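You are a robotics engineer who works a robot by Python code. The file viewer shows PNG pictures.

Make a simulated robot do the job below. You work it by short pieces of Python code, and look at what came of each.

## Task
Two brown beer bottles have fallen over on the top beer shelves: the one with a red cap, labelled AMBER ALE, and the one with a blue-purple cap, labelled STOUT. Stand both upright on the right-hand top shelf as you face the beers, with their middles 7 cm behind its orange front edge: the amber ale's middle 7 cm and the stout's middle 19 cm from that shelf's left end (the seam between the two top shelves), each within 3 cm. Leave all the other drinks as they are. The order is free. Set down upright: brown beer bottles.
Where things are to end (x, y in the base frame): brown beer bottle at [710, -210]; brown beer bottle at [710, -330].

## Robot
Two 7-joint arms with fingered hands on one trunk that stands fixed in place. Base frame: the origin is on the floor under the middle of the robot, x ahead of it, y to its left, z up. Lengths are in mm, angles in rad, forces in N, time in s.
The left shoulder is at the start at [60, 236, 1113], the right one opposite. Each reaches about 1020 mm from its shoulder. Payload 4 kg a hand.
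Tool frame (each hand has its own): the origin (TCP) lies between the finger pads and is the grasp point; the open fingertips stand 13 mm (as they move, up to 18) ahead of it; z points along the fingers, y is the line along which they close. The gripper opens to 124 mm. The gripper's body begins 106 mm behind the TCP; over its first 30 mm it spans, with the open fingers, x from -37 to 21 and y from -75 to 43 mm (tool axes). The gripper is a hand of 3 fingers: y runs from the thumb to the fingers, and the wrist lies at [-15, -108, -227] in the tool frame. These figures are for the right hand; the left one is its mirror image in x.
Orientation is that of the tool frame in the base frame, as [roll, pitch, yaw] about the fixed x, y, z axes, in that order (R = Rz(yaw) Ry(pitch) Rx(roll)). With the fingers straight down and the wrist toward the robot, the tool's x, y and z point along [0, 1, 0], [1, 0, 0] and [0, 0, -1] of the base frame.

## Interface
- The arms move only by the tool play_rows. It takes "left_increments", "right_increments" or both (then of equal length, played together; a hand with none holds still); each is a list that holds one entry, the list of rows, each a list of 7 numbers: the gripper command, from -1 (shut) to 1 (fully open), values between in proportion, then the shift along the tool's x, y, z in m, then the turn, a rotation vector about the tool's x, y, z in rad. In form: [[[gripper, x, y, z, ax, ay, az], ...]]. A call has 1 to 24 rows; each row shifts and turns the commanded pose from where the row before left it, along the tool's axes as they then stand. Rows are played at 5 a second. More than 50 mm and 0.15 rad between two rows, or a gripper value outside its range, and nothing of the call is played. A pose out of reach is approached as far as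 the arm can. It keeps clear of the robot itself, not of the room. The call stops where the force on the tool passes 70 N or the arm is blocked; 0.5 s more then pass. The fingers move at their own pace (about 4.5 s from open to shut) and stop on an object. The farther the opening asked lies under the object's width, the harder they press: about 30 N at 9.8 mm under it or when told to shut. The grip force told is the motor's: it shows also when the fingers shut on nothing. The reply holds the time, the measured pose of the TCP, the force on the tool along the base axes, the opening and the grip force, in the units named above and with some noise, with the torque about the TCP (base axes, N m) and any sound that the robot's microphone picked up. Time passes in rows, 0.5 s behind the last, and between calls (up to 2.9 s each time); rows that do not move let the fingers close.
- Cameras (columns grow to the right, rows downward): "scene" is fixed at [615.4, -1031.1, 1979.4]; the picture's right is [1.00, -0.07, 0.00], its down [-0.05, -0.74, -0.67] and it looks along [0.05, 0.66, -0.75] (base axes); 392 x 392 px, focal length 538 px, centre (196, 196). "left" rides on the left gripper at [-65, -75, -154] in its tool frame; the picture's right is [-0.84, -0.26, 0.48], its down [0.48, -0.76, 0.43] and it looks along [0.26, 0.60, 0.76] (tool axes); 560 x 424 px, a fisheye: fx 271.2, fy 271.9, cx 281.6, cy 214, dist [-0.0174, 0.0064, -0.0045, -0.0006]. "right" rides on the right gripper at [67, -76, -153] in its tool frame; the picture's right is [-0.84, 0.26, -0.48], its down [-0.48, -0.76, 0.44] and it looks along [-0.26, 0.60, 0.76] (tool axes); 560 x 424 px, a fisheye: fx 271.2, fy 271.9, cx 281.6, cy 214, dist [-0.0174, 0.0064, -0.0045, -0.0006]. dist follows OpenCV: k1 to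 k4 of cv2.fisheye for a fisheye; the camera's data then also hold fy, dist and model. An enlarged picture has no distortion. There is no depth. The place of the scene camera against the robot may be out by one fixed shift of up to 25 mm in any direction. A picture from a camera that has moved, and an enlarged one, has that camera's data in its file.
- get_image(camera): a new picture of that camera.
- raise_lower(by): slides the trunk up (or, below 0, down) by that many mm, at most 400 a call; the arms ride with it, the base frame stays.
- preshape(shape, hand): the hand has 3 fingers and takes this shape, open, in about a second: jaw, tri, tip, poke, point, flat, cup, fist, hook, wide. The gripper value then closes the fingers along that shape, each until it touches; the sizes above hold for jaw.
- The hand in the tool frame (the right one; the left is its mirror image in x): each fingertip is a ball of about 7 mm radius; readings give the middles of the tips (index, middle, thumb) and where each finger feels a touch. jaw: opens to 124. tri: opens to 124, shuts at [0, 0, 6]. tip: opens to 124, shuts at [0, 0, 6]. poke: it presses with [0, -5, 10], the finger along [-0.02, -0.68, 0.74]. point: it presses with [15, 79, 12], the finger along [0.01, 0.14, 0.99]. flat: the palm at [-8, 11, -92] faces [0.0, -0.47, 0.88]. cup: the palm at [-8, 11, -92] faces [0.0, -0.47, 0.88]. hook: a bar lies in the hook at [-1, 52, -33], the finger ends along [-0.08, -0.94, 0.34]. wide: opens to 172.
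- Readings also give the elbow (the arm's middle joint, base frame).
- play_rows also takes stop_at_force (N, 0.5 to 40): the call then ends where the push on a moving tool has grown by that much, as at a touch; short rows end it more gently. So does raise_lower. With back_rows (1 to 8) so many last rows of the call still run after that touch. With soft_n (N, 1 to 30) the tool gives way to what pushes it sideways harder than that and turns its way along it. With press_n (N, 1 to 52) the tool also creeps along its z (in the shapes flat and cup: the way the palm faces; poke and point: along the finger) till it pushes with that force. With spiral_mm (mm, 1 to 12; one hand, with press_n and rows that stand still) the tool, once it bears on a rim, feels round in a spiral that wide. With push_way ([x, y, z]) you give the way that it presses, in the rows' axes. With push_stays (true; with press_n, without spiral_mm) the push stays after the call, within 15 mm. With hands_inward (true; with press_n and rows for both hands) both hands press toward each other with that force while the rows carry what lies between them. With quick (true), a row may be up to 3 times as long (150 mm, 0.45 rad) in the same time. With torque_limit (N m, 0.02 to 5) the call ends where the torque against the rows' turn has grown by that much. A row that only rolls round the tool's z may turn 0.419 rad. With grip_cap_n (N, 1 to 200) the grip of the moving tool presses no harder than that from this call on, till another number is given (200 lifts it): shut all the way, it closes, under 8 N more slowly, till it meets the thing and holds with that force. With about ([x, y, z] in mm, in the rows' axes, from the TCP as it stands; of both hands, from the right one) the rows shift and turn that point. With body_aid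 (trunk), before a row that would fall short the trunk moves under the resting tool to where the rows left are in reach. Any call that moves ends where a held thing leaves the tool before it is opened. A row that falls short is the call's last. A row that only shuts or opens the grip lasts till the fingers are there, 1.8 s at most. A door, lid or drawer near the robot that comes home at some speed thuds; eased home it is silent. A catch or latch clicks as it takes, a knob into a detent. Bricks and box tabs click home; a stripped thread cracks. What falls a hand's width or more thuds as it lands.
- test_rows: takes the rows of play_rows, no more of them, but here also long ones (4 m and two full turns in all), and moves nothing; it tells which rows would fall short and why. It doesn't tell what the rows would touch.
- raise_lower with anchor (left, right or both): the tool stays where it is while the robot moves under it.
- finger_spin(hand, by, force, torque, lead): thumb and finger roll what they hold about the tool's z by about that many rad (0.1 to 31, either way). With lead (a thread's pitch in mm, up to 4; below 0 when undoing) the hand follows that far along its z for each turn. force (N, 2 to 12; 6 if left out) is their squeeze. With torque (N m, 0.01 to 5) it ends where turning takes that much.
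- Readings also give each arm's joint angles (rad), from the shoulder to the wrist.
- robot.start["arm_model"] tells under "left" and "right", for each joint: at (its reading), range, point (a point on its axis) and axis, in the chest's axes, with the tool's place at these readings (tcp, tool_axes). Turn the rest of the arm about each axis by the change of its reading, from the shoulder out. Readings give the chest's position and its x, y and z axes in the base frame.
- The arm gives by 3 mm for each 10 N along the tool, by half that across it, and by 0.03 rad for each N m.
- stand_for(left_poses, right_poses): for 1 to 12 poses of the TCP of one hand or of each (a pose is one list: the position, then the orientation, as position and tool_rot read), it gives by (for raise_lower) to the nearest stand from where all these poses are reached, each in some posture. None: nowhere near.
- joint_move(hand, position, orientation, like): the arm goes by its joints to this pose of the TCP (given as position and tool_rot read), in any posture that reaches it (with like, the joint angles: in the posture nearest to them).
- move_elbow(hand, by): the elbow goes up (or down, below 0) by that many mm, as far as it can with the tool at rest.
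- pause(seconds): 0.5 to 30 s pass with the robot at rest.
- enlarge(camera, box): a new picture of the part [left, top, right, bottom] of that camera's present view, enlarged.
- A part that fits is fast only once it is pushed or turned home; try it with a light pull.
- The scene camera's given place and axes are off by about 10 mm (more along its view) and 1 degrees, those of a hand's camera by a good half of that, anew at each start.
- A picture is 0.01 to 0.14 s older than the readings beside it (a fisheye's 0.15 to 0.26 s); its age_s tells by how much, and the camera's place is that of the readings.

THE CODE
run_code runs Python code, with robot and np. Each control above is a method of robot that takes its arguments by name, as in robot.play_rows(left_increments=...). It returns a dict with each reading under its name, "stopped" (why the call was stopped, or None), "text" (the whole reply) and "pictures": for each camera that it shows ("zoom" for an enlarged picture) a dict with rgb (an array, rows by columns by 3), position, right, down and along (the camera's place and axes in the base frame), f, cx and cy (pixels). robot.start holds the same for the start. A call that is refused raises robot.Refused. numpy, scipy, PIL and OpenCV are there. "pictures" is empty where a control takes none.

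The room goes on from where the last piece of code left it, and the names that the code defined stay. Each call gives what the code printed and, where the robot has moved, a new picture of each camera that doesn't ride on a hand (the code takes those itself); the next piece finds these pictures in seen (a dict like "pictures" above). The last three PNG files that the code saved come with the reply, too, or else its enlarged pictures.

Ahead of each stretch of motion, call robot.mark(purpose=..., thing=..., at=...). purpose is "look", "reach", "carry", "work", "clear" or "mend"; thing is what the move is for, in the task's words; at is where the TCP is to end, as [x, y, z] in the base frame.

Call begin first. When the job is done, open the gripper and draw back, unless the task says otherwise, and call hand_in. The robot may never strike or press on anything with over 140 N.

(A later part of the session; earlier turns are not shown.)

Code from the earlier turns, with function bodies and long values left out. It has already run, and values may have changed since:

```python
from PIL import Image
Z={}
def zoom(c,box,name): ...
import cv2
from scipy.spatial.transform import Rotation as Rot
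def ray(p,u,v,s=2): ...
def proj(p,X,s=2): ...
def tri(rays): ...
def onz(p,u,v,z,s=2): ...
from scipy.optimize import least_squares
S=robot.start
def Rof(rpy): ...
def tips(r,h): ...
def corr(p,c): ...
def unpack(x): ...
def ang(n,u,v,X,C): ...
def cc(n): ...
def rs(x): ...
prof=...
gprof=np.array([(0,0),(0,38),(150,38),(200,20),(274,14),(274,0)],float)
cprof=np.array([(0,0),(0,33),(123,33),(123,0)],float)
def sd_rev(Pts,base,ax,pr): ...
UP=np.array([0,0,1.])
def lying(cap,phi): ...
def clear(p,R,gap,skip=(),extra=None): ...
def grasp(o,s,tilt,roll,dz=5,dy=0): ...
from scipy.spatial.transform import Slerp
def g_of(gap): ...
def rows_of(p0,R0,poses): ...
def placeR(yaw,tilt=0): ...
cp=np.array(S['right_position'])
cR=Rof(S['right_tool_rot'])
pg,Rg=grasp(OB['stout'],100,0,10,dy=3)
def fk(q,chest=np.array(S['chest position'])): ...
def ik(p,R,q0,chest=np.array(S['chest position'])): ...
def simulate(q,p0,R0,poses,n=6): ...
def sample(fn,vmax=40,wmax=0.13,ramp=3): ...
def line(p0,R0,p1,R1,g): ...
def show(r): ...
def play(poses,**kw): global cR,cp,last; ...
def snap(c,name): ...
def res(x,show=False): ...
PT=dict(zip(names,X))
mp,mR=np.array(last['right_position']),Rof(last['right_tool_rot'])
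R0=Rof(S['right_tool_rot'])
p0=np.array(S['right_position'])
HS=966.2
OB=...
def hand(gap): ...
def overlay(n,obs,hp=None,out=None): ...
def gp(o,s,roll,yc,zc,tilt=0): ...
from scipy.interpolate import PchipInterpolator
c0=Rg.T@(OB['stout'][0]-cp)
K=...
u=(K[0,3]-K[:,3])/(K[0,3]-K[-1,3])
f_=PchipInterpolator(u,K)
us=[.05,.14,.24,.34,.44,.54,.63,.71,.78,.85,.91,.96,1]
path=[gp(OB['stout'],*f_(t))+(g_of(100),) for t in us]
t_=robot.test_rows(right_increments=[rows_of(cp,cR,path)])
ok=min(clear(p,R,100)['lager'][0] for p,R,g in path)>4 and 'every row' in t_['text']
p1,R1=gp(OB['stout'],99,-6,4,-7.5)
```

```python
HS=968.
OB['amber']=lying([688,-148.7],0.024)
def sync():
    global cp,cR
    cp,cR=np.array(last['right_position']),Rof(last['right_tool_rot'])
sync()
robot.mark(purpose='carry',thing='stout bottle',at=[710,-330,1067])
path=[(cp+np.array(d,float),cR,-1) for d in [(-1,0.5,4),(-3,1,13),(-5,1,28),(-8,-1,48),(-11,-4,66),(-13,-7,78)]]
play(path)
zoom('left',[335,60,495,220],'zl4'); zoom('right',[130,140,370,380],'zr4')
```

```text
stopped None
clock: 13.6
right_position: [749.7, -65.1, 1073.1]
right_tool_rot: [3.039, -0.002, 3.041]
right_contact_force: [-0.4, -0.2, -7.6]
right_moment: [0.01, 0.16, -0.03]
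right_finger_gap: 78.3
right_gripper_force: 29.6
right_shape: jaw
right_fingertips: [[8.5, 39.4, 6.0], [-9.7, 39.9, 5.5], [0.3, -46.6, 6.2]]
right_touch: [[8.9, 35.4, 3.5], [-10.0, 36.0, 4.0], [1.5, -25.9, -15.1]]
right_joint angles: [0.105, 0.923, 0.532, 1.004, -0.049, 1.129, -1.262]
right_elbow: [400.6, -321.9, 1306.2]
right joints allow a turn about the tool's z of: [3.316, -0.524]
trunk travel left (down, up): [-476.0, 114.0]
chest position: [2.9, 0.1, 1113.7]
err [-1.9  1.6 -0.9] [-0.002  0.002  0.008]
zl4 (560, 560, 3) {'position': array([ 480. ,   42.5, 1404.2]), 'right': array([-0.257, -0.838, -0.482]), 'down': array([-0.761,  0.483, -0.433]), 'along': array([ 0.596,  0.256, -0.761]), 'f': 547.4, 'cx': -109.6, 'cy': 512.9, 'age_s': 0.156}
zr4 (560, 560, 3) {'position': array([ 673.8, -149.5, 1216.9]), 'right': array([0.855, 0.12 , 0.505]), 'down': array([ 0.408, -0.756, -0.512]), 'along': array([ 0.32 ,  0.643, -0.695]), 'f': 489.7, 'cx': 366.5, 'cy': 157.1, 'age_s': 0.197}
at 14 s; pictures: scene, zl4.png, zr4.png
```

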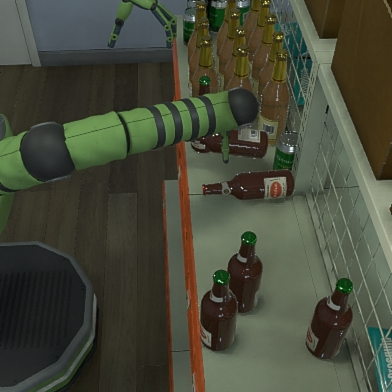

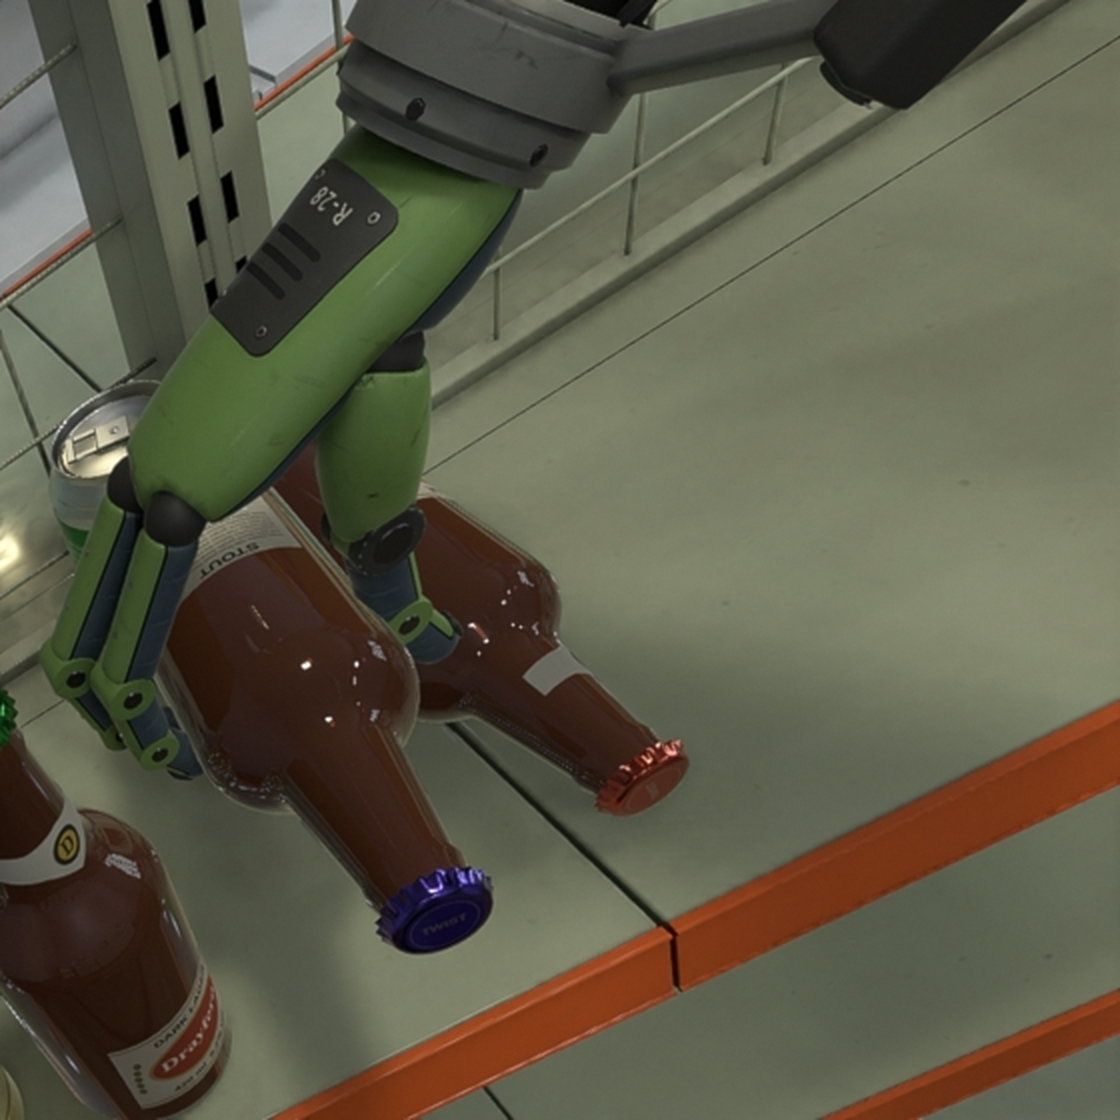

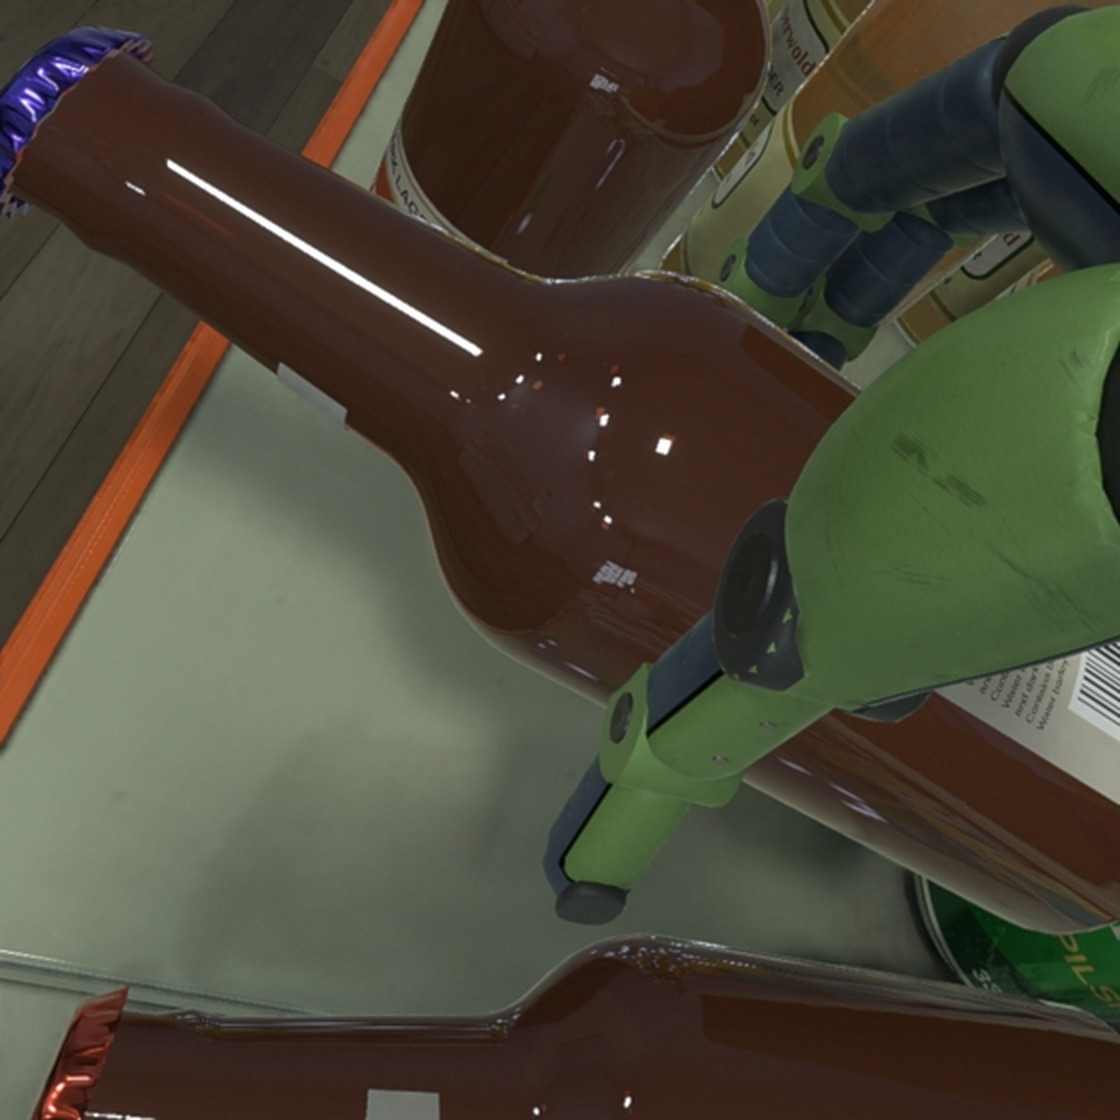

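```python
sync()
def fitb(sils,caps,base0,a0,L=219.):
    # sils: (pic,u,v) silhouette points; caps: (pic,u,v) of the cap top's centre
    e1=np.cross(a0,[0.1,1,0.05]);e1/=np.linalg.norm(e1);e2=np.cross(a0,e1)
    pr=prof.copy(); pr[3:,0]-=221-L
    def un(x):
        a=a0+x[3]*e1+x[4]*e2; return base0+x[:3],a/np.linalg.norm(a)
    def f(x):
        b,a=un(x); r=[]
        for n,u,v in sils:
            o,d=ray(cc(n),u,v); t0=(b+a*110-o)@d
            r.append(sd_rev(o+np.outer(t0+np.linspace(-130,130,521),d),b,a,pr).min())
        for n,u,v in caps:
            o,d=ray(cc(n),u,v); r+=list(np.cross(b+a*L-o,d))
        return np.r_[r,x[:3]/30,x[3:]*2]
    s=least_squares(f,np.zeros(5),diff_step=None,x_scale=[1,1,1,.01,.01]); print('res',s.fun[:-5].round(1))
    return un(s.x)
b,a=fitb([('zr4',790,340),('zr4',850,385),('zr4',540,665),('zr4',900,868),('zr4',300,157),('zr4',450,240),('zr4',200,316),('zr4',350,432),('zl4',300,543),('zl4',375,622),('zl4',163,690),('zl4',200,758)],[('zl4',443,926)],cp+cR@[-97,5,-5],cR[:,0])
bh=cR.T@(b-cp);ah=cR.T@a;print(bh,ah)
def heldpts(bh,ah):
    e1=np.cross(ah,[0,1,0]);e1/=np.linalg.norm(e1);e2=np.cross(ah,e1)
    return np.array([bh+ah*s+r*(np.cos(t)*e1+np.sin(t)*e2) for s,r in [(0,34),(40,34.5),(80,34.5),(130,34.5),(160,17),(220,15)] for t in np.linspace(0,6.28,16,endpoint=False)])
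def place_pose(bh,ah,xy,yaw,dz):
    R=placeR(yaw); v=R@ah; w=np.cross(v,UP); R=Rot.from_rotvec(w/np.linalg.norm(w)*np.arccos(v@UP)).as_matrix()@R
    return np.array([xy[0],xy[1],HS+dz])-R@bh,R
def bez(Ps,t):
    Ps=[np.array(p,float) for p in Ps]
    while len(Ps)>1: Ps=[a*(1-t)+b*t for a,b in zip(Ps[:-1],Ps[1:])]
    return Ps[0]
pp,Rp=place_pose(bh,ah,(711,-328),25,25); print(pp)
sl=Slerp([0,1],Rot.from_matrix([cR,Rp])); print(np.degrees(Rot.from_matrix(Rp@cR.T).as_rotvec()))
ctrl=[cp.copy(),cp+[-25,-70,110],pp+[-30,50,110],pp]
path=sample(lambda t:(bez(ctrl,t),sl(t).as_matrix(),-1),wmax=0.135)
hp=heldpts(bh,ah)
for p,R,g in path: print(p.round(),sorted(clear(p,R,80,skip=('stout',),extra=hp).items(),key=lambda kv:kv[1][0])[:3])
print(len(path),robot.test_rows(right_increments=[rows_of(cp,cR,path)])['text'])
simulate(np.array(last['right_joint angles']),cp,cR,path[2::3],n=3)
```

```text
res [ 0.7  0.6 -1.1  0.5 -0.9 -0.3 -1.   0.4 -2.3 -0.7 -2.4 -1.9  0.3  0.1  0.1]
[-97.715   2.679   8.377] [ 0.992  0.039 -0.117]
[ 711.1   -320.809 1090.846]
[ 101.459   21.095 -110.803]
[ 748.  -69. 1079.] [('can', (23.0, 'held')), ('lager', (24.7, 'ftip')), ('amber', (27.6, 'held'))]
[ 746.  -76. 1089.] [('can', (22.8, 'held')), ('amber', (25.5, 'held')), ('lager', (35.4, 'ftip'))]
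[ 742.  -88. 1103.] [('can', (25.3, 'held')), ('amber', (26.3, 'held')), ('lager', (50.8, 'held'))]
[ 738. -101. 1116.] [('amber', (29.8, 'held')), ('can', (34.6, 'held')), ('lager', (64.3, 'held'))]
[ 733. -114. 1128.] [('amber', (35.1, 'held')), ('can', (50.5, 'held')), ('back', (76.9, 'held'))]
[ 729. -128. 1138.] [('amber', (42.4, 'held')), ('can', (69.0, 'held')), ('back', (82.9, 'held'))]
[ 725. -142. 1146.] [('amber', (50.8, 'held')), ('can', (87.9, 'held')), ('back', (89.8, 'held'))]
[ 721. -156. 1153.] [('amber', (59.5, 'held')), ('back', (97.5, 'held')), ('A', (105.8, 'wrist'))]
[ 717. -171. 1159.] [('amber', (68.4, 'held')), ('back', (105.7, 'held')), ('A', (109.2, 'wrist'))]
[ 713. -186. 1162.] [('amber', (77.7, 'held')), ('A', (112.9, 'wrist')), ('back', (114.0, 'held'))]
[ 710. -200. 1164.] [('amber', (86.6, 'held')), ('shelf', (112.5, 'held')), ('A', (116.8, 'wrist'))]
[ 707. -215. 1165.] [('amber', (95.3, 'held')), ('A', (108.5, 'held')), ('shelf', (108.9, 'held'))]
[ 705. -229. 1164.] [('A', (95.3, 'held')), ('amber', (103.0, 'held')), ('shelf', (104.1, 'held'))]
[ 703. -243. 1161.] [('A', (82.4, 'held')), ('shelf', (98.0, 'held')), ('amber', (109.9, 'held'))]
[ 701. -257. 1156.] [('A', (72.7, 'held')), ('shelf', (90.6, 'held')), ('amber', (115.9, 'held'))]
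[ 701. -270. 1150.] [('A', (64.7, 'held')), ('shelf', (82.2, 'held')), ('amber', (120.7, 'held'))]
[ 701. -282. 1142.] [('A', (59.6, 'held')), ('shelf', (72.8, 'held')), ('B', (120.7, 'palm'))]
[ 702. -293. 1132.] [('A', (54.6, 'held')), ('shelf', (62.4, 'held')), ('B', (107.7, 'fprox'))]
[ 704. -303. 1120.] [('A', (42.8, 'fmid')), ('shelf', (51.0, 'held')), ('B', (96.1, 'fprox'))]
[ 707. -313. 1106.] [('A', (29.4, 'fmid')), ('shelf', (38.5, 'held')), ('B', (86.1, 'fprox'))]
[ 710. -318. 1096.] [('A', (23.5, 'fmid')), ('shelf', (29.6, 'held')), ('B', (81.0, 'fprox'))]
[ 711. -321. 1091.] [('A', (21.7, 'fmid')), ('shelf', (25.0, 'held')), ('B', (79.3, 'fprox'))]
22 every row is in reach
right fingertips at the last pose, as now bent (base frame): [[734.0, -355.0, 1099.0], [732.0, -356.0, 1081.0], [697.0, -276.0, 1087.0]]
[ 742.  -88. 1103.] [ 0.25  0.83  0.6   1.16  0.1   0.97 -1.21] 0.0 elbow [ 370. -372. 1326.] wrist [ 723. -253. 1292.]
[ 729. -128. 1138.] [ 0.51  0.7   0.75  1.42  0.37  0.71 -1.21] 0.0 elbow [ 316. -439. 1344.] wrist [ 666. -325. 1279.]
[ 717. -171. 1159.] [ 0.85  0.68  1.01  1.67  0.68  0.44 -1.31] 0.0 elbow [ 260. -503. 1333.] wrist [ 601. -374. 1251.]
[ 707. -215. 1165.] [ 1.19  0.93  1.44  1.89  0.81  0.02 -1.41] 0.0 elbow [ 216. -582. 1236.] wrist [ 539. -396. 1214.]
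[ 701. -257. 1156.] [ 1.3   1.36  1.72  2.07  0.58 -0.47 -1.26] 0.0 elbow [ 201. -606. 1075.] wrist [ 489. -390. 1174.]
[ 702. -293. 1132.] [ 1.3   1.66  1.8   2.2   0.3  -0.86 -1.04] 0.0 elbow [ 205. -575.  963.] wrist [ 461. -363. 1135.]
[ 710. -318. 1096.] [ 1.24  1.86  1.8   2.23  0.05 -1.16 -0.86] 0.0 elbow [ 222. -527.  896.] wrist [ 458. -325. 1102.]
at 14 s; pictures: scene
```

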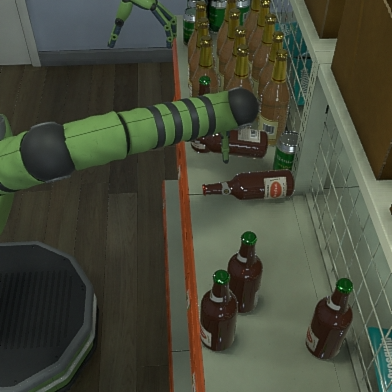

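```python
robot.mark(purpose='carry',thing='stout bottle',at=[float(pp[0]),float(pp[1]),float(pp[2]-25)])
play(path)
zoom('left',[420,30,560,170],'zl5'); zoom('right',[120,130,380,390],'zr5'); zoom('scene',[170,160,300,290],'zs5')
```

```text
stopped None
clock: 18.7
right_position: [712.0, -320.1, 1089.1]
right_tool_rot: [2.812, -1.454, 0.763]
right_contact_force: [1.0, -0.3, -6.8]
right_moment: [0.07, -0.01, 0.0]
right_finger_gap: 76.9
right_gripper_force: 30.0
right_shape: jaw
right_fingertips: [[7.3, 39.3, 5.8], [-8.7, 39.2, 6.3], [0.7, -47.8, 5.9]]
right_touch: [[6.3, 35.2, 3.7], [-9.6, 35.8, 4.1], [2.6, -26.8, -15.2]]
right_joint angles: [1.244, 1.798, 1.735, 2.241, 0.01, -1.201, -0.721]
right_elbow: [221.2, -542.7, 917.0]
right joints allow a turn about the tool's z of: [5.76, -1.396]
trunk travel left (down, up): [-476.0, 114.0]
chest position: [2.0, -0.4, 1113.1]
err [ 0.9    0.709 -1.746] [ 0.004 -0.006 -0.003]
zl5 (560, 560, 3) {'position': array([ 481.4,   40.6, 1405.1]), 'right': array([-0.26 , -0.836, -0.483]), 'down': array([-0.761,  0.485, -0.431]), 'along': array([ 0.595,  0.256, -0.762]), 'f': 285.1, 'cx': -51.6, 'cy': 611.2, 'age_s': 0.179}
zr5 (560, 560, 3) {'position': array([ 545.2, -308.3, 1168.7]), 'right': array([-0.397, -0.501, -0.769]), 'down': array([ 0.031,  0.83 , -0.556]), 'along': array([ 0.917, -0.245, -0.315]), 'f': 433.6, 'cx': 362.9, 'cy': 162.7, 'age_s': 0.187}
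zs5 (392, 392, 3) {'position': array([  615.4, -1031.1,  1979.4]), 'right': array([ 0.998, -0.071,  0.   ]), 'down': array([-0.053, -0.744, -0.666]), 'along': array([ 0.047,  0.664, -0.746]), 'f': 1623.8, 'cx': 78.4, 'cy': 108.6, 'age_s': 0.02}
at 19 s; pictures: scene, zl5.png, zr5.png, zs5.png
```

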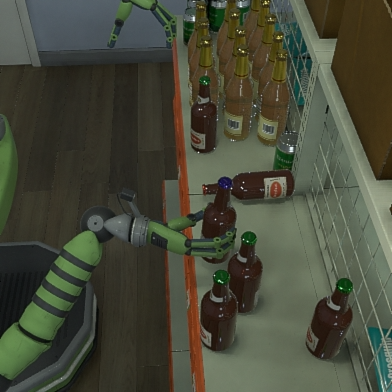

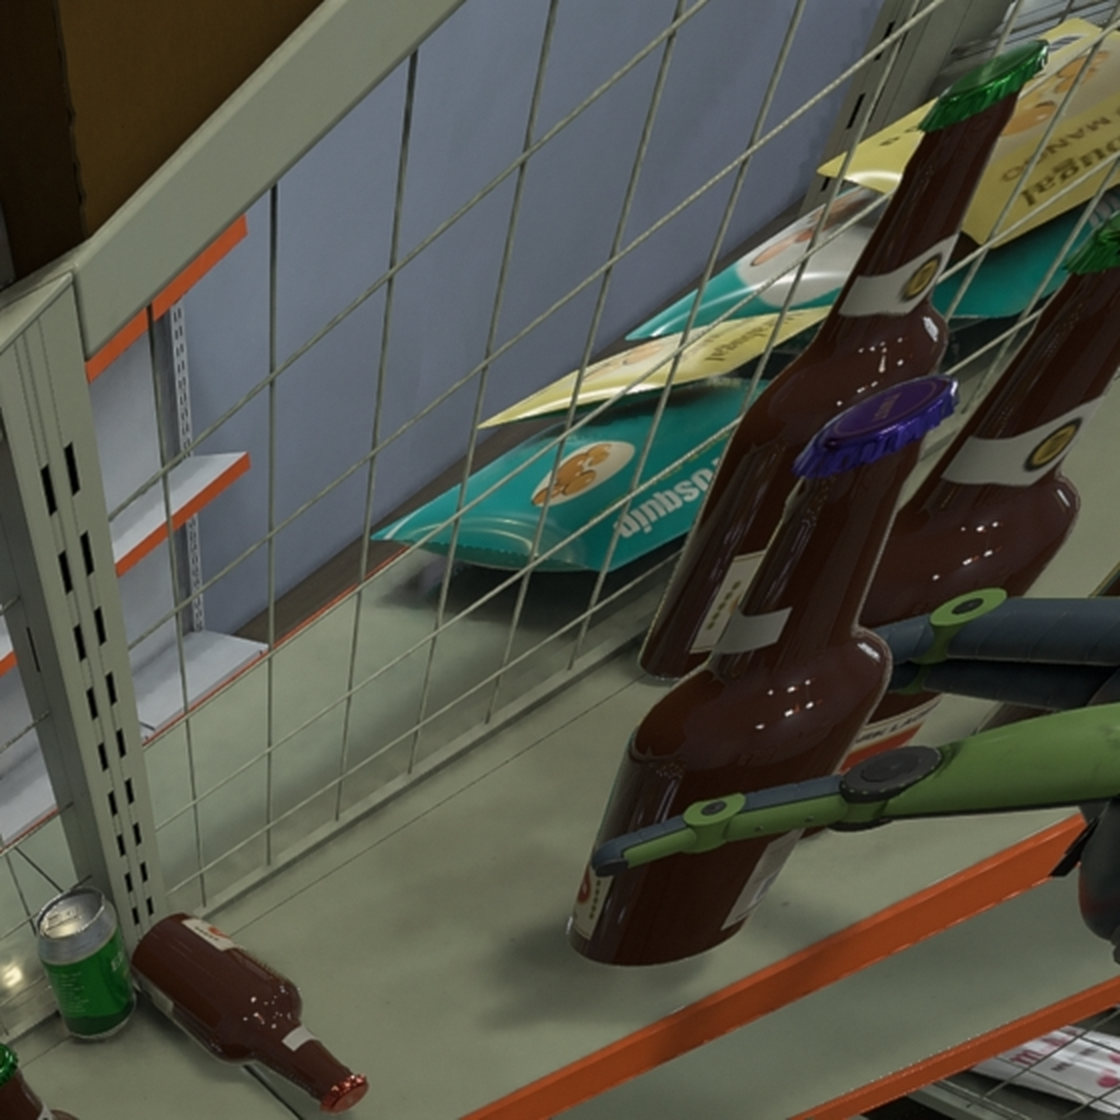

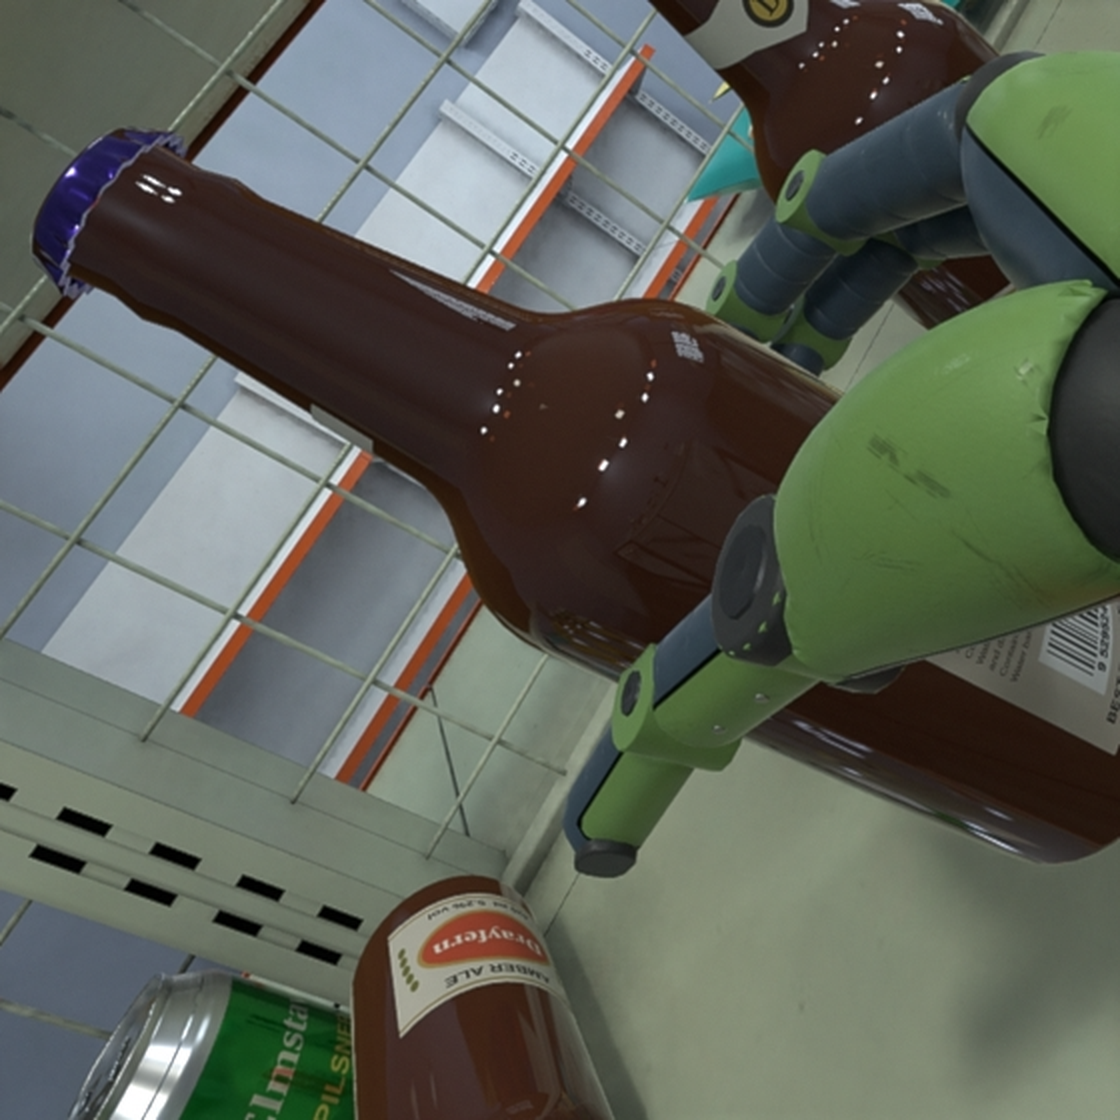

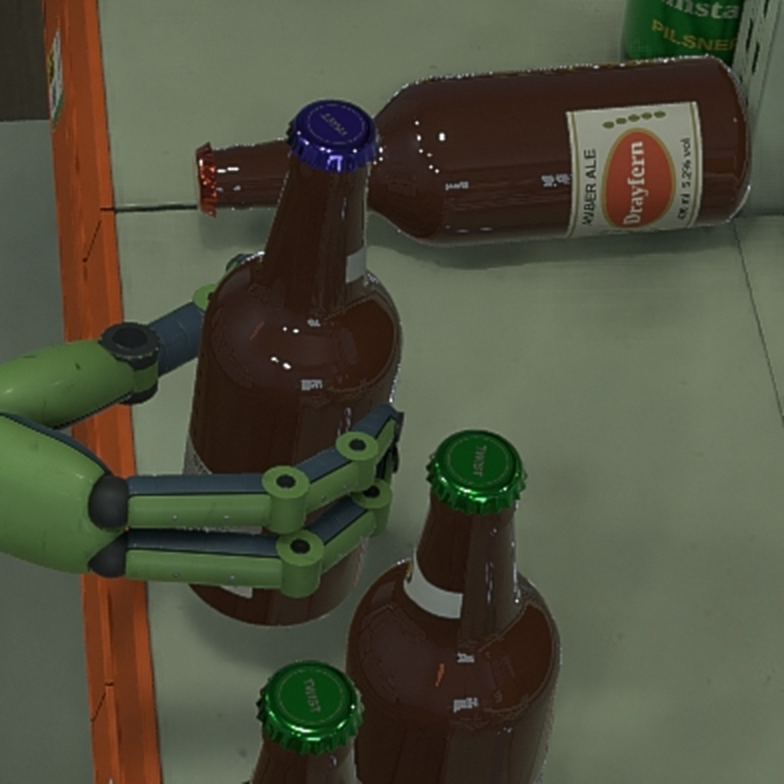

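```python
sync()
b,a=fitb([('zr5',760,342),('zr5',830,386),('zr5',570,657),('zr5',900,802),('zr5',1000,847),('zr5',330,232),('zr5',470,293),('zr5',220,357),('zr5',390,462),
('zl5',615,785),('zl5',573,915),('zl5',860,732),('zl5',765,897),('zl5',765,541),('zl5',882,550),('zs5',198,365),('zs5',186,450),('zs5',398,375),('zs5',362,570)],
[('zl5',884,409),('zs5',334,123)],cp+cR@bh,cR@ah)
print(b,a); bh=cR.T@(b-cp);ah=cR.T@a;print(bh,ah)
prof[3:,0]-=0
overlay('zs5',[(b,a,prof)]);overlay('zl5',[(b,a,prof)])
```

```text
res [-0.3 -0.8 -0.1  0.1  0.3 -1.8 -1.4 -0.7  0.4 -1.3 -0.6  0.4  0.5 -0.9  0.6 -1.1 -0.2  1.1  0.2 -0.5  0.5 -1.7  0.1 -1.3 -1.2]
[ 699.254 -334.676  991.793] [0.071 0.078 0.994]
[-98.891   4.163  -6.836] [ 1.    -0.003 -0.013]
at 19 s; pictures: zs5_o.png, zl5_o.png
```

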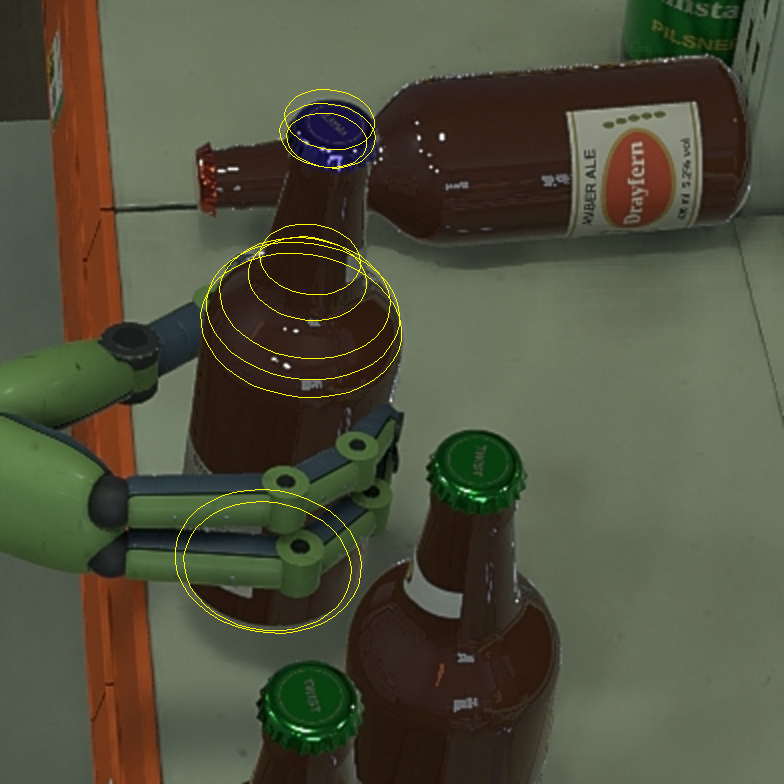

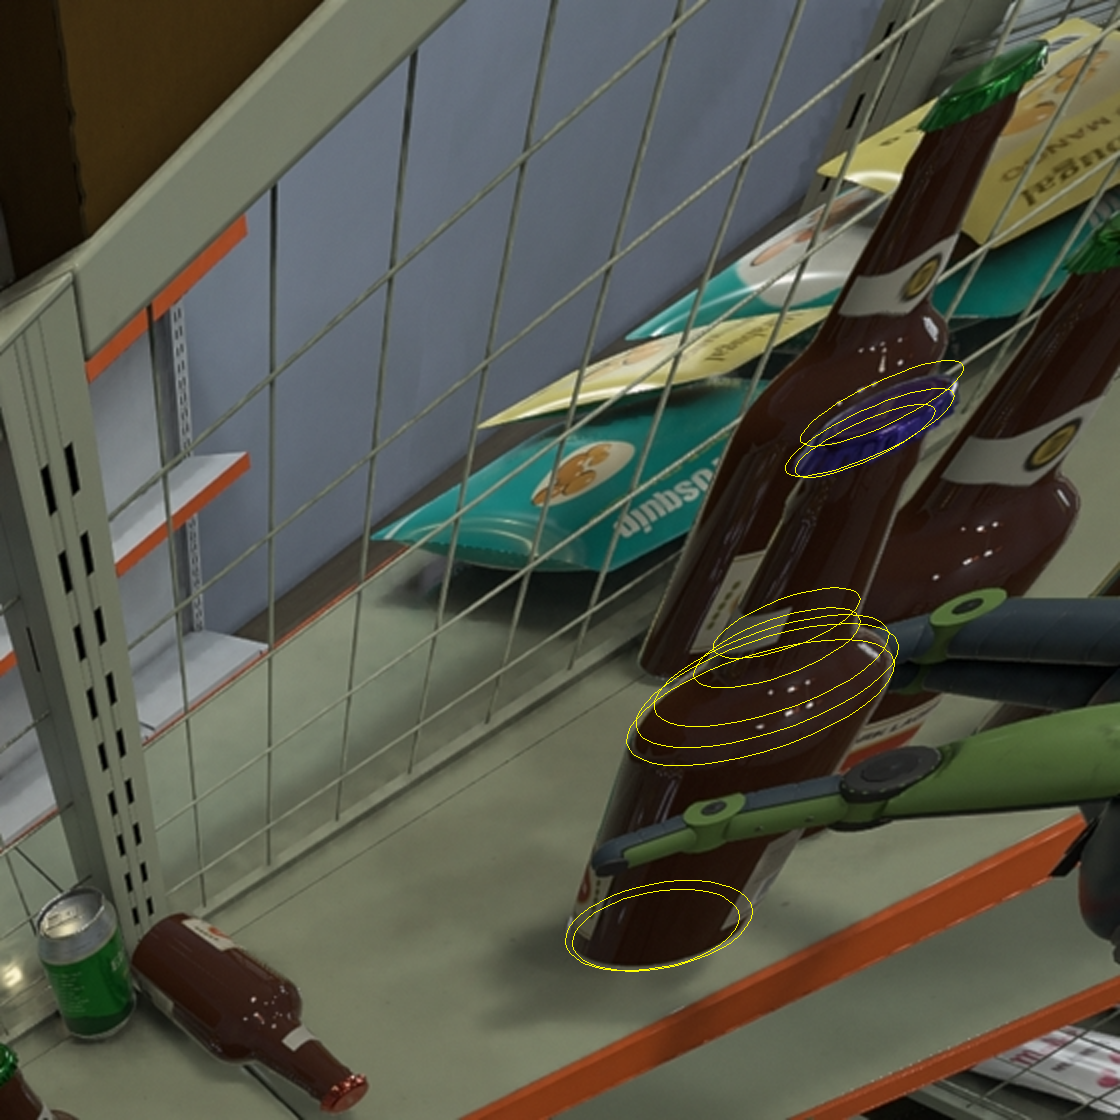

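```python
pa_,Rp=place_pose(bh,ah,(711,-328),24,6)
ln=line(cp,cR,pa_,Rp,-1)
path=[ln(t) for t in (.25,.5,.75,1)]+[(pa_-UP*d,Rp,-1) for d in (2.5,5,7,9,11,13)]
robot.mark(purpose='carry',thing='stout bottle',at=[float(v) for v in pa_-UP*6])
play(path,stop_at_force=7)
zoom('left',[420,30,560,170],'zl6'); zoom('scene',[170,160,300,290],'zs6')
```

```text
stopped stopped in row 9 (right hand): the force on the tool changed by as much as was asked; the commanded pose now lies on the row's line, as far along as the tool got
clock: 21.0
right_position: [717.9, -324.7, 1068.9]
right_tool_rot: [3.095, -1.551, 0.469]
right_contact_force: [0.1, 1.8, -2.9]
right_moment: [0.01, -0.01, -0.03]
right_finger_gap: 76.8
right_gripper_force: 29.8
right_shape: jaw
right_fingertips: [[8.3, 40.0, 5.7], [-10.4, 38.7, 6.1], [0.1, -47.8, 5.8]]
right_touch: [[7.6, 35.5, 4.3], [-10.1, 34.4, 3.8], [1.8, -26.6, -15.7]]
right_joint angles: [1.281, 1.782, 1.632, 2.211, -0.12, -1.124, -0.518]
right_elbow: [210.3, -549.2, 911.4]
right joints allow a turn about the tool's z of: [4.363, -5.76]
trunk travel left (down, up): [-476.0, 114.0]
chest position: [1.7, -0.2, 1112.8]
stopped in row 9 (right hand): the force on the tool changed by as much as was asked; the commanded pose now lies on the row's line, as far along as the tool got
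err [0. 0. 0.] [0. 0. 0.]
zl6 (560, 560, 3) {'position': array([ 481.7,   40.8, 1404.8]), 'right': array([-0.26 , -0.836, -0.483]), 'down': array([-0.761,  0.485, -0.431]), 'along': array([ 0.595,  0.256, -0.762]), 'f': 285.1, 'cx': -51.6, 'cy': 611.2, 'age_s': 0.176}
zs6 (392, 392, 3) {'position': array([  615.4, -1031.1,  1979.4]), 'right': array([ 0.998, -0.071,  0.   ]), 'down': array([-0.053, -0.744, -0.666]), 'along': array([ 0.047,  0.664, -0.746]), 'f': 1623.8, 'cx': 78.4, 'cy': 108.6, 'age_s': 0.017}
at 21 s; pictures: scene, zl6.png, zs6.png
```

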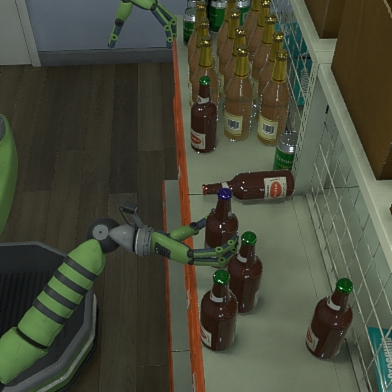

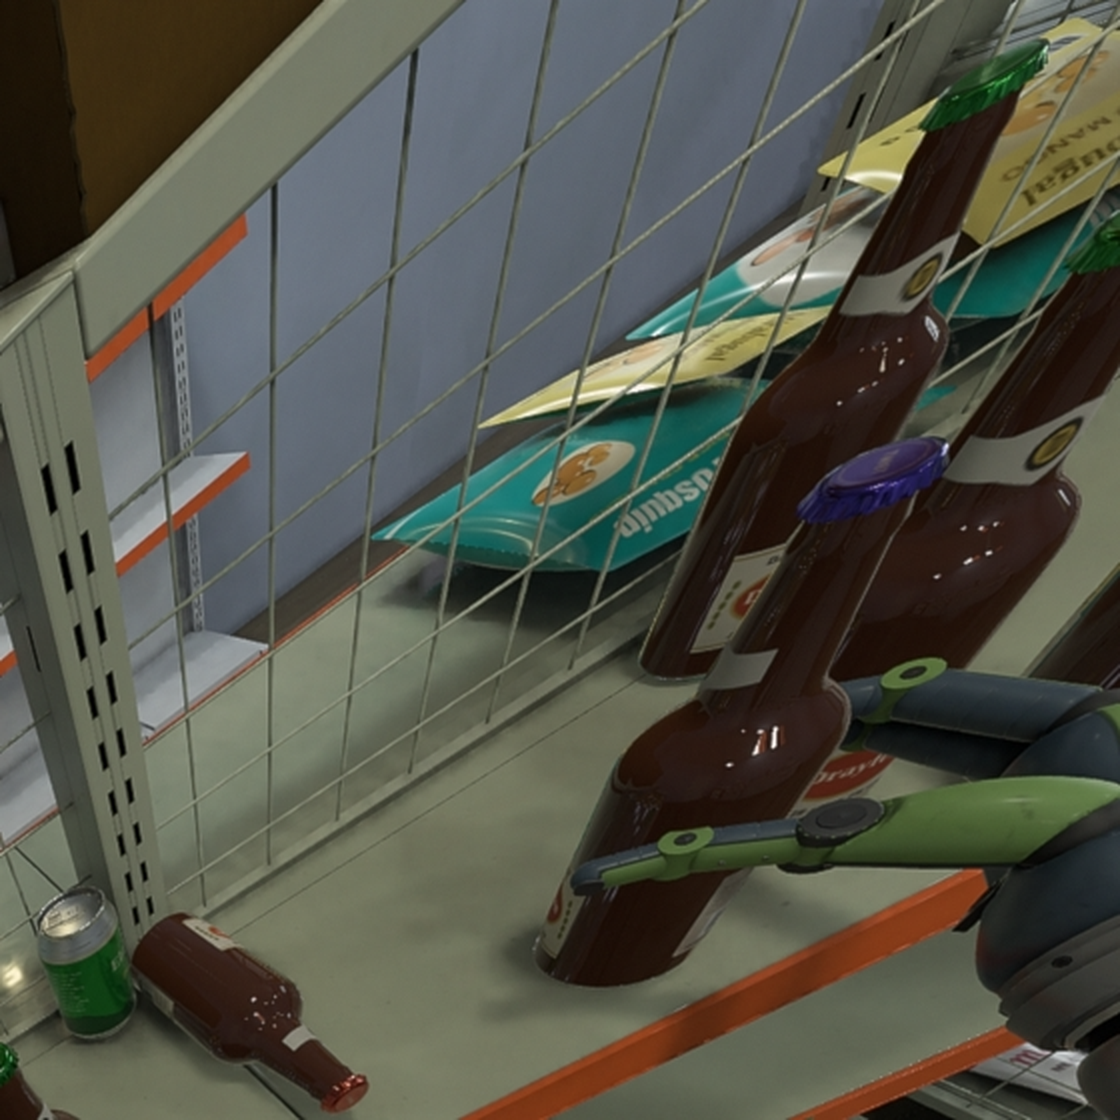

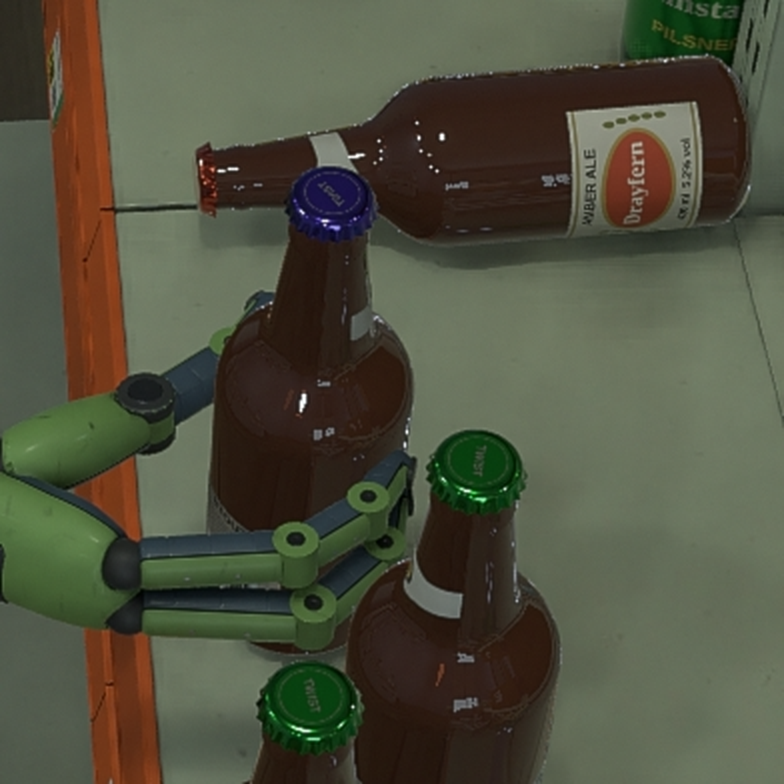

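```python
sync()
print('cap',tri([ray(cc('zl6'),883,464),ray(cc('zs6'),333,193)]),'base',cp+cR@bh,cR@ah)
HS=969.
OB['stout']=(np.array([711,-329,HS]),UP,prof)
ab=lying([688,-148.7],0.024); OB['amber']=(ab[0]-UP*2,ab[1],prof)
_hand=hand
def hand(gap):
    Q,r,nm=_hand(gap)
    if gap>90:
        tip=np.array([0,-gap/2-7.5,4]);ip=np.array([0,-60,-22.]);m=np.array([0,-46,-62.])
        E=[tip*(1-t)+ip*t for t in np.linspace(0,1,5)]+[ip*(1-t)+m*t for t in np.linspace(0,1,5)]
        Q=np.vstack([Q,E]);r=np.r_[r,np.linspace(8,11,5),np.linspace(11,16,5)];nm=nm+['tflex']*10
    return Q,r,nm
def armclear(path,q):
    out=[]
    for p,R,g in path:
        q,e=ik(p,R,q); J=fk(q)[2]; W=np.array([J[4]*(1-t)+J[5]*t for t in np.linspace(0,1,15)])
        out.append((min((round(float(sd_rev(W,*o).min()-45)),k) for k,o in OB.items()),round(float(e),3),J[3].round()))
    return out,q
pg2,Rg2=gp(OB['amber'],88,6,1,-8,tilt=13); print(pg2,clear(pg2,Rg2,100))
pre2=pg2+[-14,0,62]
s0=cp-cR[:,1]*2
sl=Slerp([0,1],Rot.from_matrix([cR,Rg2]))
s1=s0-cR[:,2]*50+UP*25
ctrl=[s1,s1-cR[:,2]*75+UP*55+[0,15,0],np.array([650,-110,1150]),pre2+[-25,0,55],pre2]
def fn(t):
    if t<0.1: return (s0+(s1-s0)*t/0.1,cR0,g_of(100))
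    t=(t-0.1)/0.9; w=np.interp(t,[0,.1,.2,.9,1],[0,.02,.1,.93,1]); return (bez(ctrl,t),sl(w).as_matrix(),g_of(100))
cR0=cR.copy()
path=sample(fn,vmax=34,wmax=0.14)
ac,q=armclear(path+[(pg2,Rg2,0)],np.array(last['right_joint angles']))
for (p,R,g),c in zip(path+[(pg2,Rg2,0)],ac): print(p.round(),sorted(clear(p,R,100).items(),key=lambda kv:kv[1][0])[:2],c)
print(len(path),q,robot.test_rows(right_increments=[rows_of(cp,cR,path[1::2]+[path[-1],(pg2,Rg2,0)])])['text'])
```

```text
cap (array([ 714.556, -330.79 , 1189.683]), [1.3, 1.3]) base [ 711.626 -332.184  970.167] [0.004 0.006 1.   ]
[ 822.804 -147.274  993.852] {'stout': (63.7, 'cam'), 'amber': (0.6, 'tmid'), 'lager': (107.9, 'fmid'), 'A': (154.6, 'wrist'), 'B': (246.3, 'wrist'), 'C': (278.6, 'wrist'), 'g1': (178.4, 'fmid'), 'g2': (114.4, 'fmid'), 'g3': (104.3, 'fmid'), 'can': (34.6, 'ftip'), 'shelf': (5.0, 'ftip'), 'back': (74.9, 'wrist')}
[ 708. -327. 1074.] [('stout', (6.0, 'ttip')), ('A', (12.5, 'ftip'))] ((175, 'stout'), 0.0, array([ 202., -551.,  915.]))
[ 690. -335. 1084.] [('stout', (14.6, 'ftip')), ('A', (17.4, 'ftip'))] ((192, 'stout'), 0.0, array([ 188., -560.,  921.]))
[ 664. -344. 1101.] [('stout', (25.6, 'ftip')), ('A', (31.5, 'ftip'))] ((219, 'stout'), 0.0, array([ 166., -574.,  932.]))
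[ 648. -331. 1117.] [('stout', (21.5, 'ftip')), ('A', (53.2, 'ftip'))] ((234, 'stout'), 0.0, array([ 157., -586.,  951.]))
[ 644. -315. 1125.] [('stout', (16.7, 'ftip')), ('A', (67.0, 'ftip'))] ((237, 'stout'), 0.0, array([ 149., -597.,  973.]))
[ 643. -300. 1129.] [('stout', (8.1, 'ftip')), ('A', (79.8, 'ftip'))] ((234, 'stout'), 0.0, array([ 145., -606.,  995.]))
[ 645. -286. 1132.] [('stout', (2.1, 'ftip')), ('A', (93.1, 'fmid'))] ((228, 'stout'), 0.0, array([ 144., -614., 1020.]))
[ 647. -271. 1134.] [('stout', (4.4, 'ftip')), ('A', (105.3, 'fmid'))] ((219, 'stout'), 0.0, array([ 147., -619., 1047.]))
[ 652. -256. 1135.] [('stout', (10.0, 'fmid')), ('A', (113.9, 'fmid'))] ((207, 'stout'), 0.0, array([ 154., -621., 1076.]))
[ 658. -241. 1135.] [('stout', (13.6, 'fmid')), ('amber', (121.6, 'tflex'))] ((193, 'stout'), 0.0, array([ 165., -620., 1106.]))
[ 665. -226. 1135.] [('stout', (23.2, 'fprox')), ('amber', (112.7, 'tflex'))] ((177, 'stout'), 0.0, array([ 178., -616., 1137.]))
[ 673. -213. 1133.] [('stout', (31.6, 'fprox')), ('amber', (103.4, 'tflex'))] ((160, 'stout'), 0.0, array([ 193., -608., 1167.]))
[ 682. -200. 1132.] [('stout', (37.7, 'palm')), ('amber', (94.2, 'tflex'))] ((143, 'stout'), 0.0, array([ 209., -597., 1195.]))
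[ 692. -189. 1129.] [('stout', (40.5, 'palm')), ('amber', (85.3, 'tflex'))] ((120, 'stout'), 0.0, array([ 227., -582., 1221.]))
[ 702. -178. 1126.] [('stout', (39.3, 'palm')), ('amber', (77.6, 'tflex'))] ((95, 'stout'), 0.0, array([ 246., -565., 1243.]))
[ 713. -170. 1122.] [('stout', (28.0, 'wrist')), ('amber', (71.8, 'tflex'))] ((72, 'stout'), 0.0, array([ 265., -546., 1259.]))
[ 725. -162. 1117.] [('stout', (14.5, 'wrist')), ('amber', (67.9, 'tflex'))] ((51, 'stout'), 0.0, array([ 285., -526., 1272.]))
[ 736. -156. 1113.] [('stout', (9.8, 'wrist')), ('amber', (67.0, 'tflex'))] ((37, 'stout'), 0.0, array([ 304., -505., 1279.]))
[ 748. -152. 1107.] [('stout', (14.5, 'wrist')), ('amber', (66.1, 'tflex'))] ((32, 'stout'), 0.0, array([ 324., -484., 1283.]))
[ 759. -149. 1101.] [('stout', (23.1, 'wrist')), ('amber', (60.0, 'tflex'))] ((37, 'stout'), 0.0, array([ 343., -462., 1283.]))
[ 770. -147. 1095.] [('stout', (34.9, 'wrist')), ('amber', (52.5, 'tflex'))] ((46, 'stout'), 0.0, array([ 361., -438., 1282.]))
[ 780. -146. 1088.] [('amber', (48.5, 'tflex')), ('stout', (49.8, 'wrist'))] ((56, 'stout'), 0.0, array([ 377., -414., 1279.]))
[ 789. -146. 1080.] [('amber', (46.5, 'tflex')), ('can', (58.6, 'ftip'))] ((62, 'stout'), 0.0, array([ 392., -390., 1276.]))
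[ 800. -147. 1070.] [('amber', (42.1, 'ftip')), ('can', (52.7, 'ftip'))] ((65, 'stout'), 0.0, array([ 406., -363., 1269.]))
[ 806. -147. 1061.] [('amber', (31.7, 'ftip')), ('can', (49.3, 'ftip'))] ((65, 'stout'), 0.0, array([ 414., -346., 1263.]))
[ 809. -147. 1056.] [('amber', (26.9, 'ftip')), ('can', (48.4, 'ftip'))] ((66, 'stout'), 0.0, array([ 418., -338., 1261.]))
[ 823. -147.  994.] [('amber', (0.6, 'tmid')), ('shelf', (5.0, 'ftip'))] ((20, 'stout'), 0.0, array([ 430., -336., 1228.]))
26 [ 0.228  1.141  0.807  0.819 -0.581  1.171 -1.417] every row is in reach
right fingertips at the last pose, as now bent (base frame): [[815.0, -107.0, 983.0], [833.0, -106.0, 987.0], [824.0, -192.0, 993.0]]
at 21 s; pictures: scene
```

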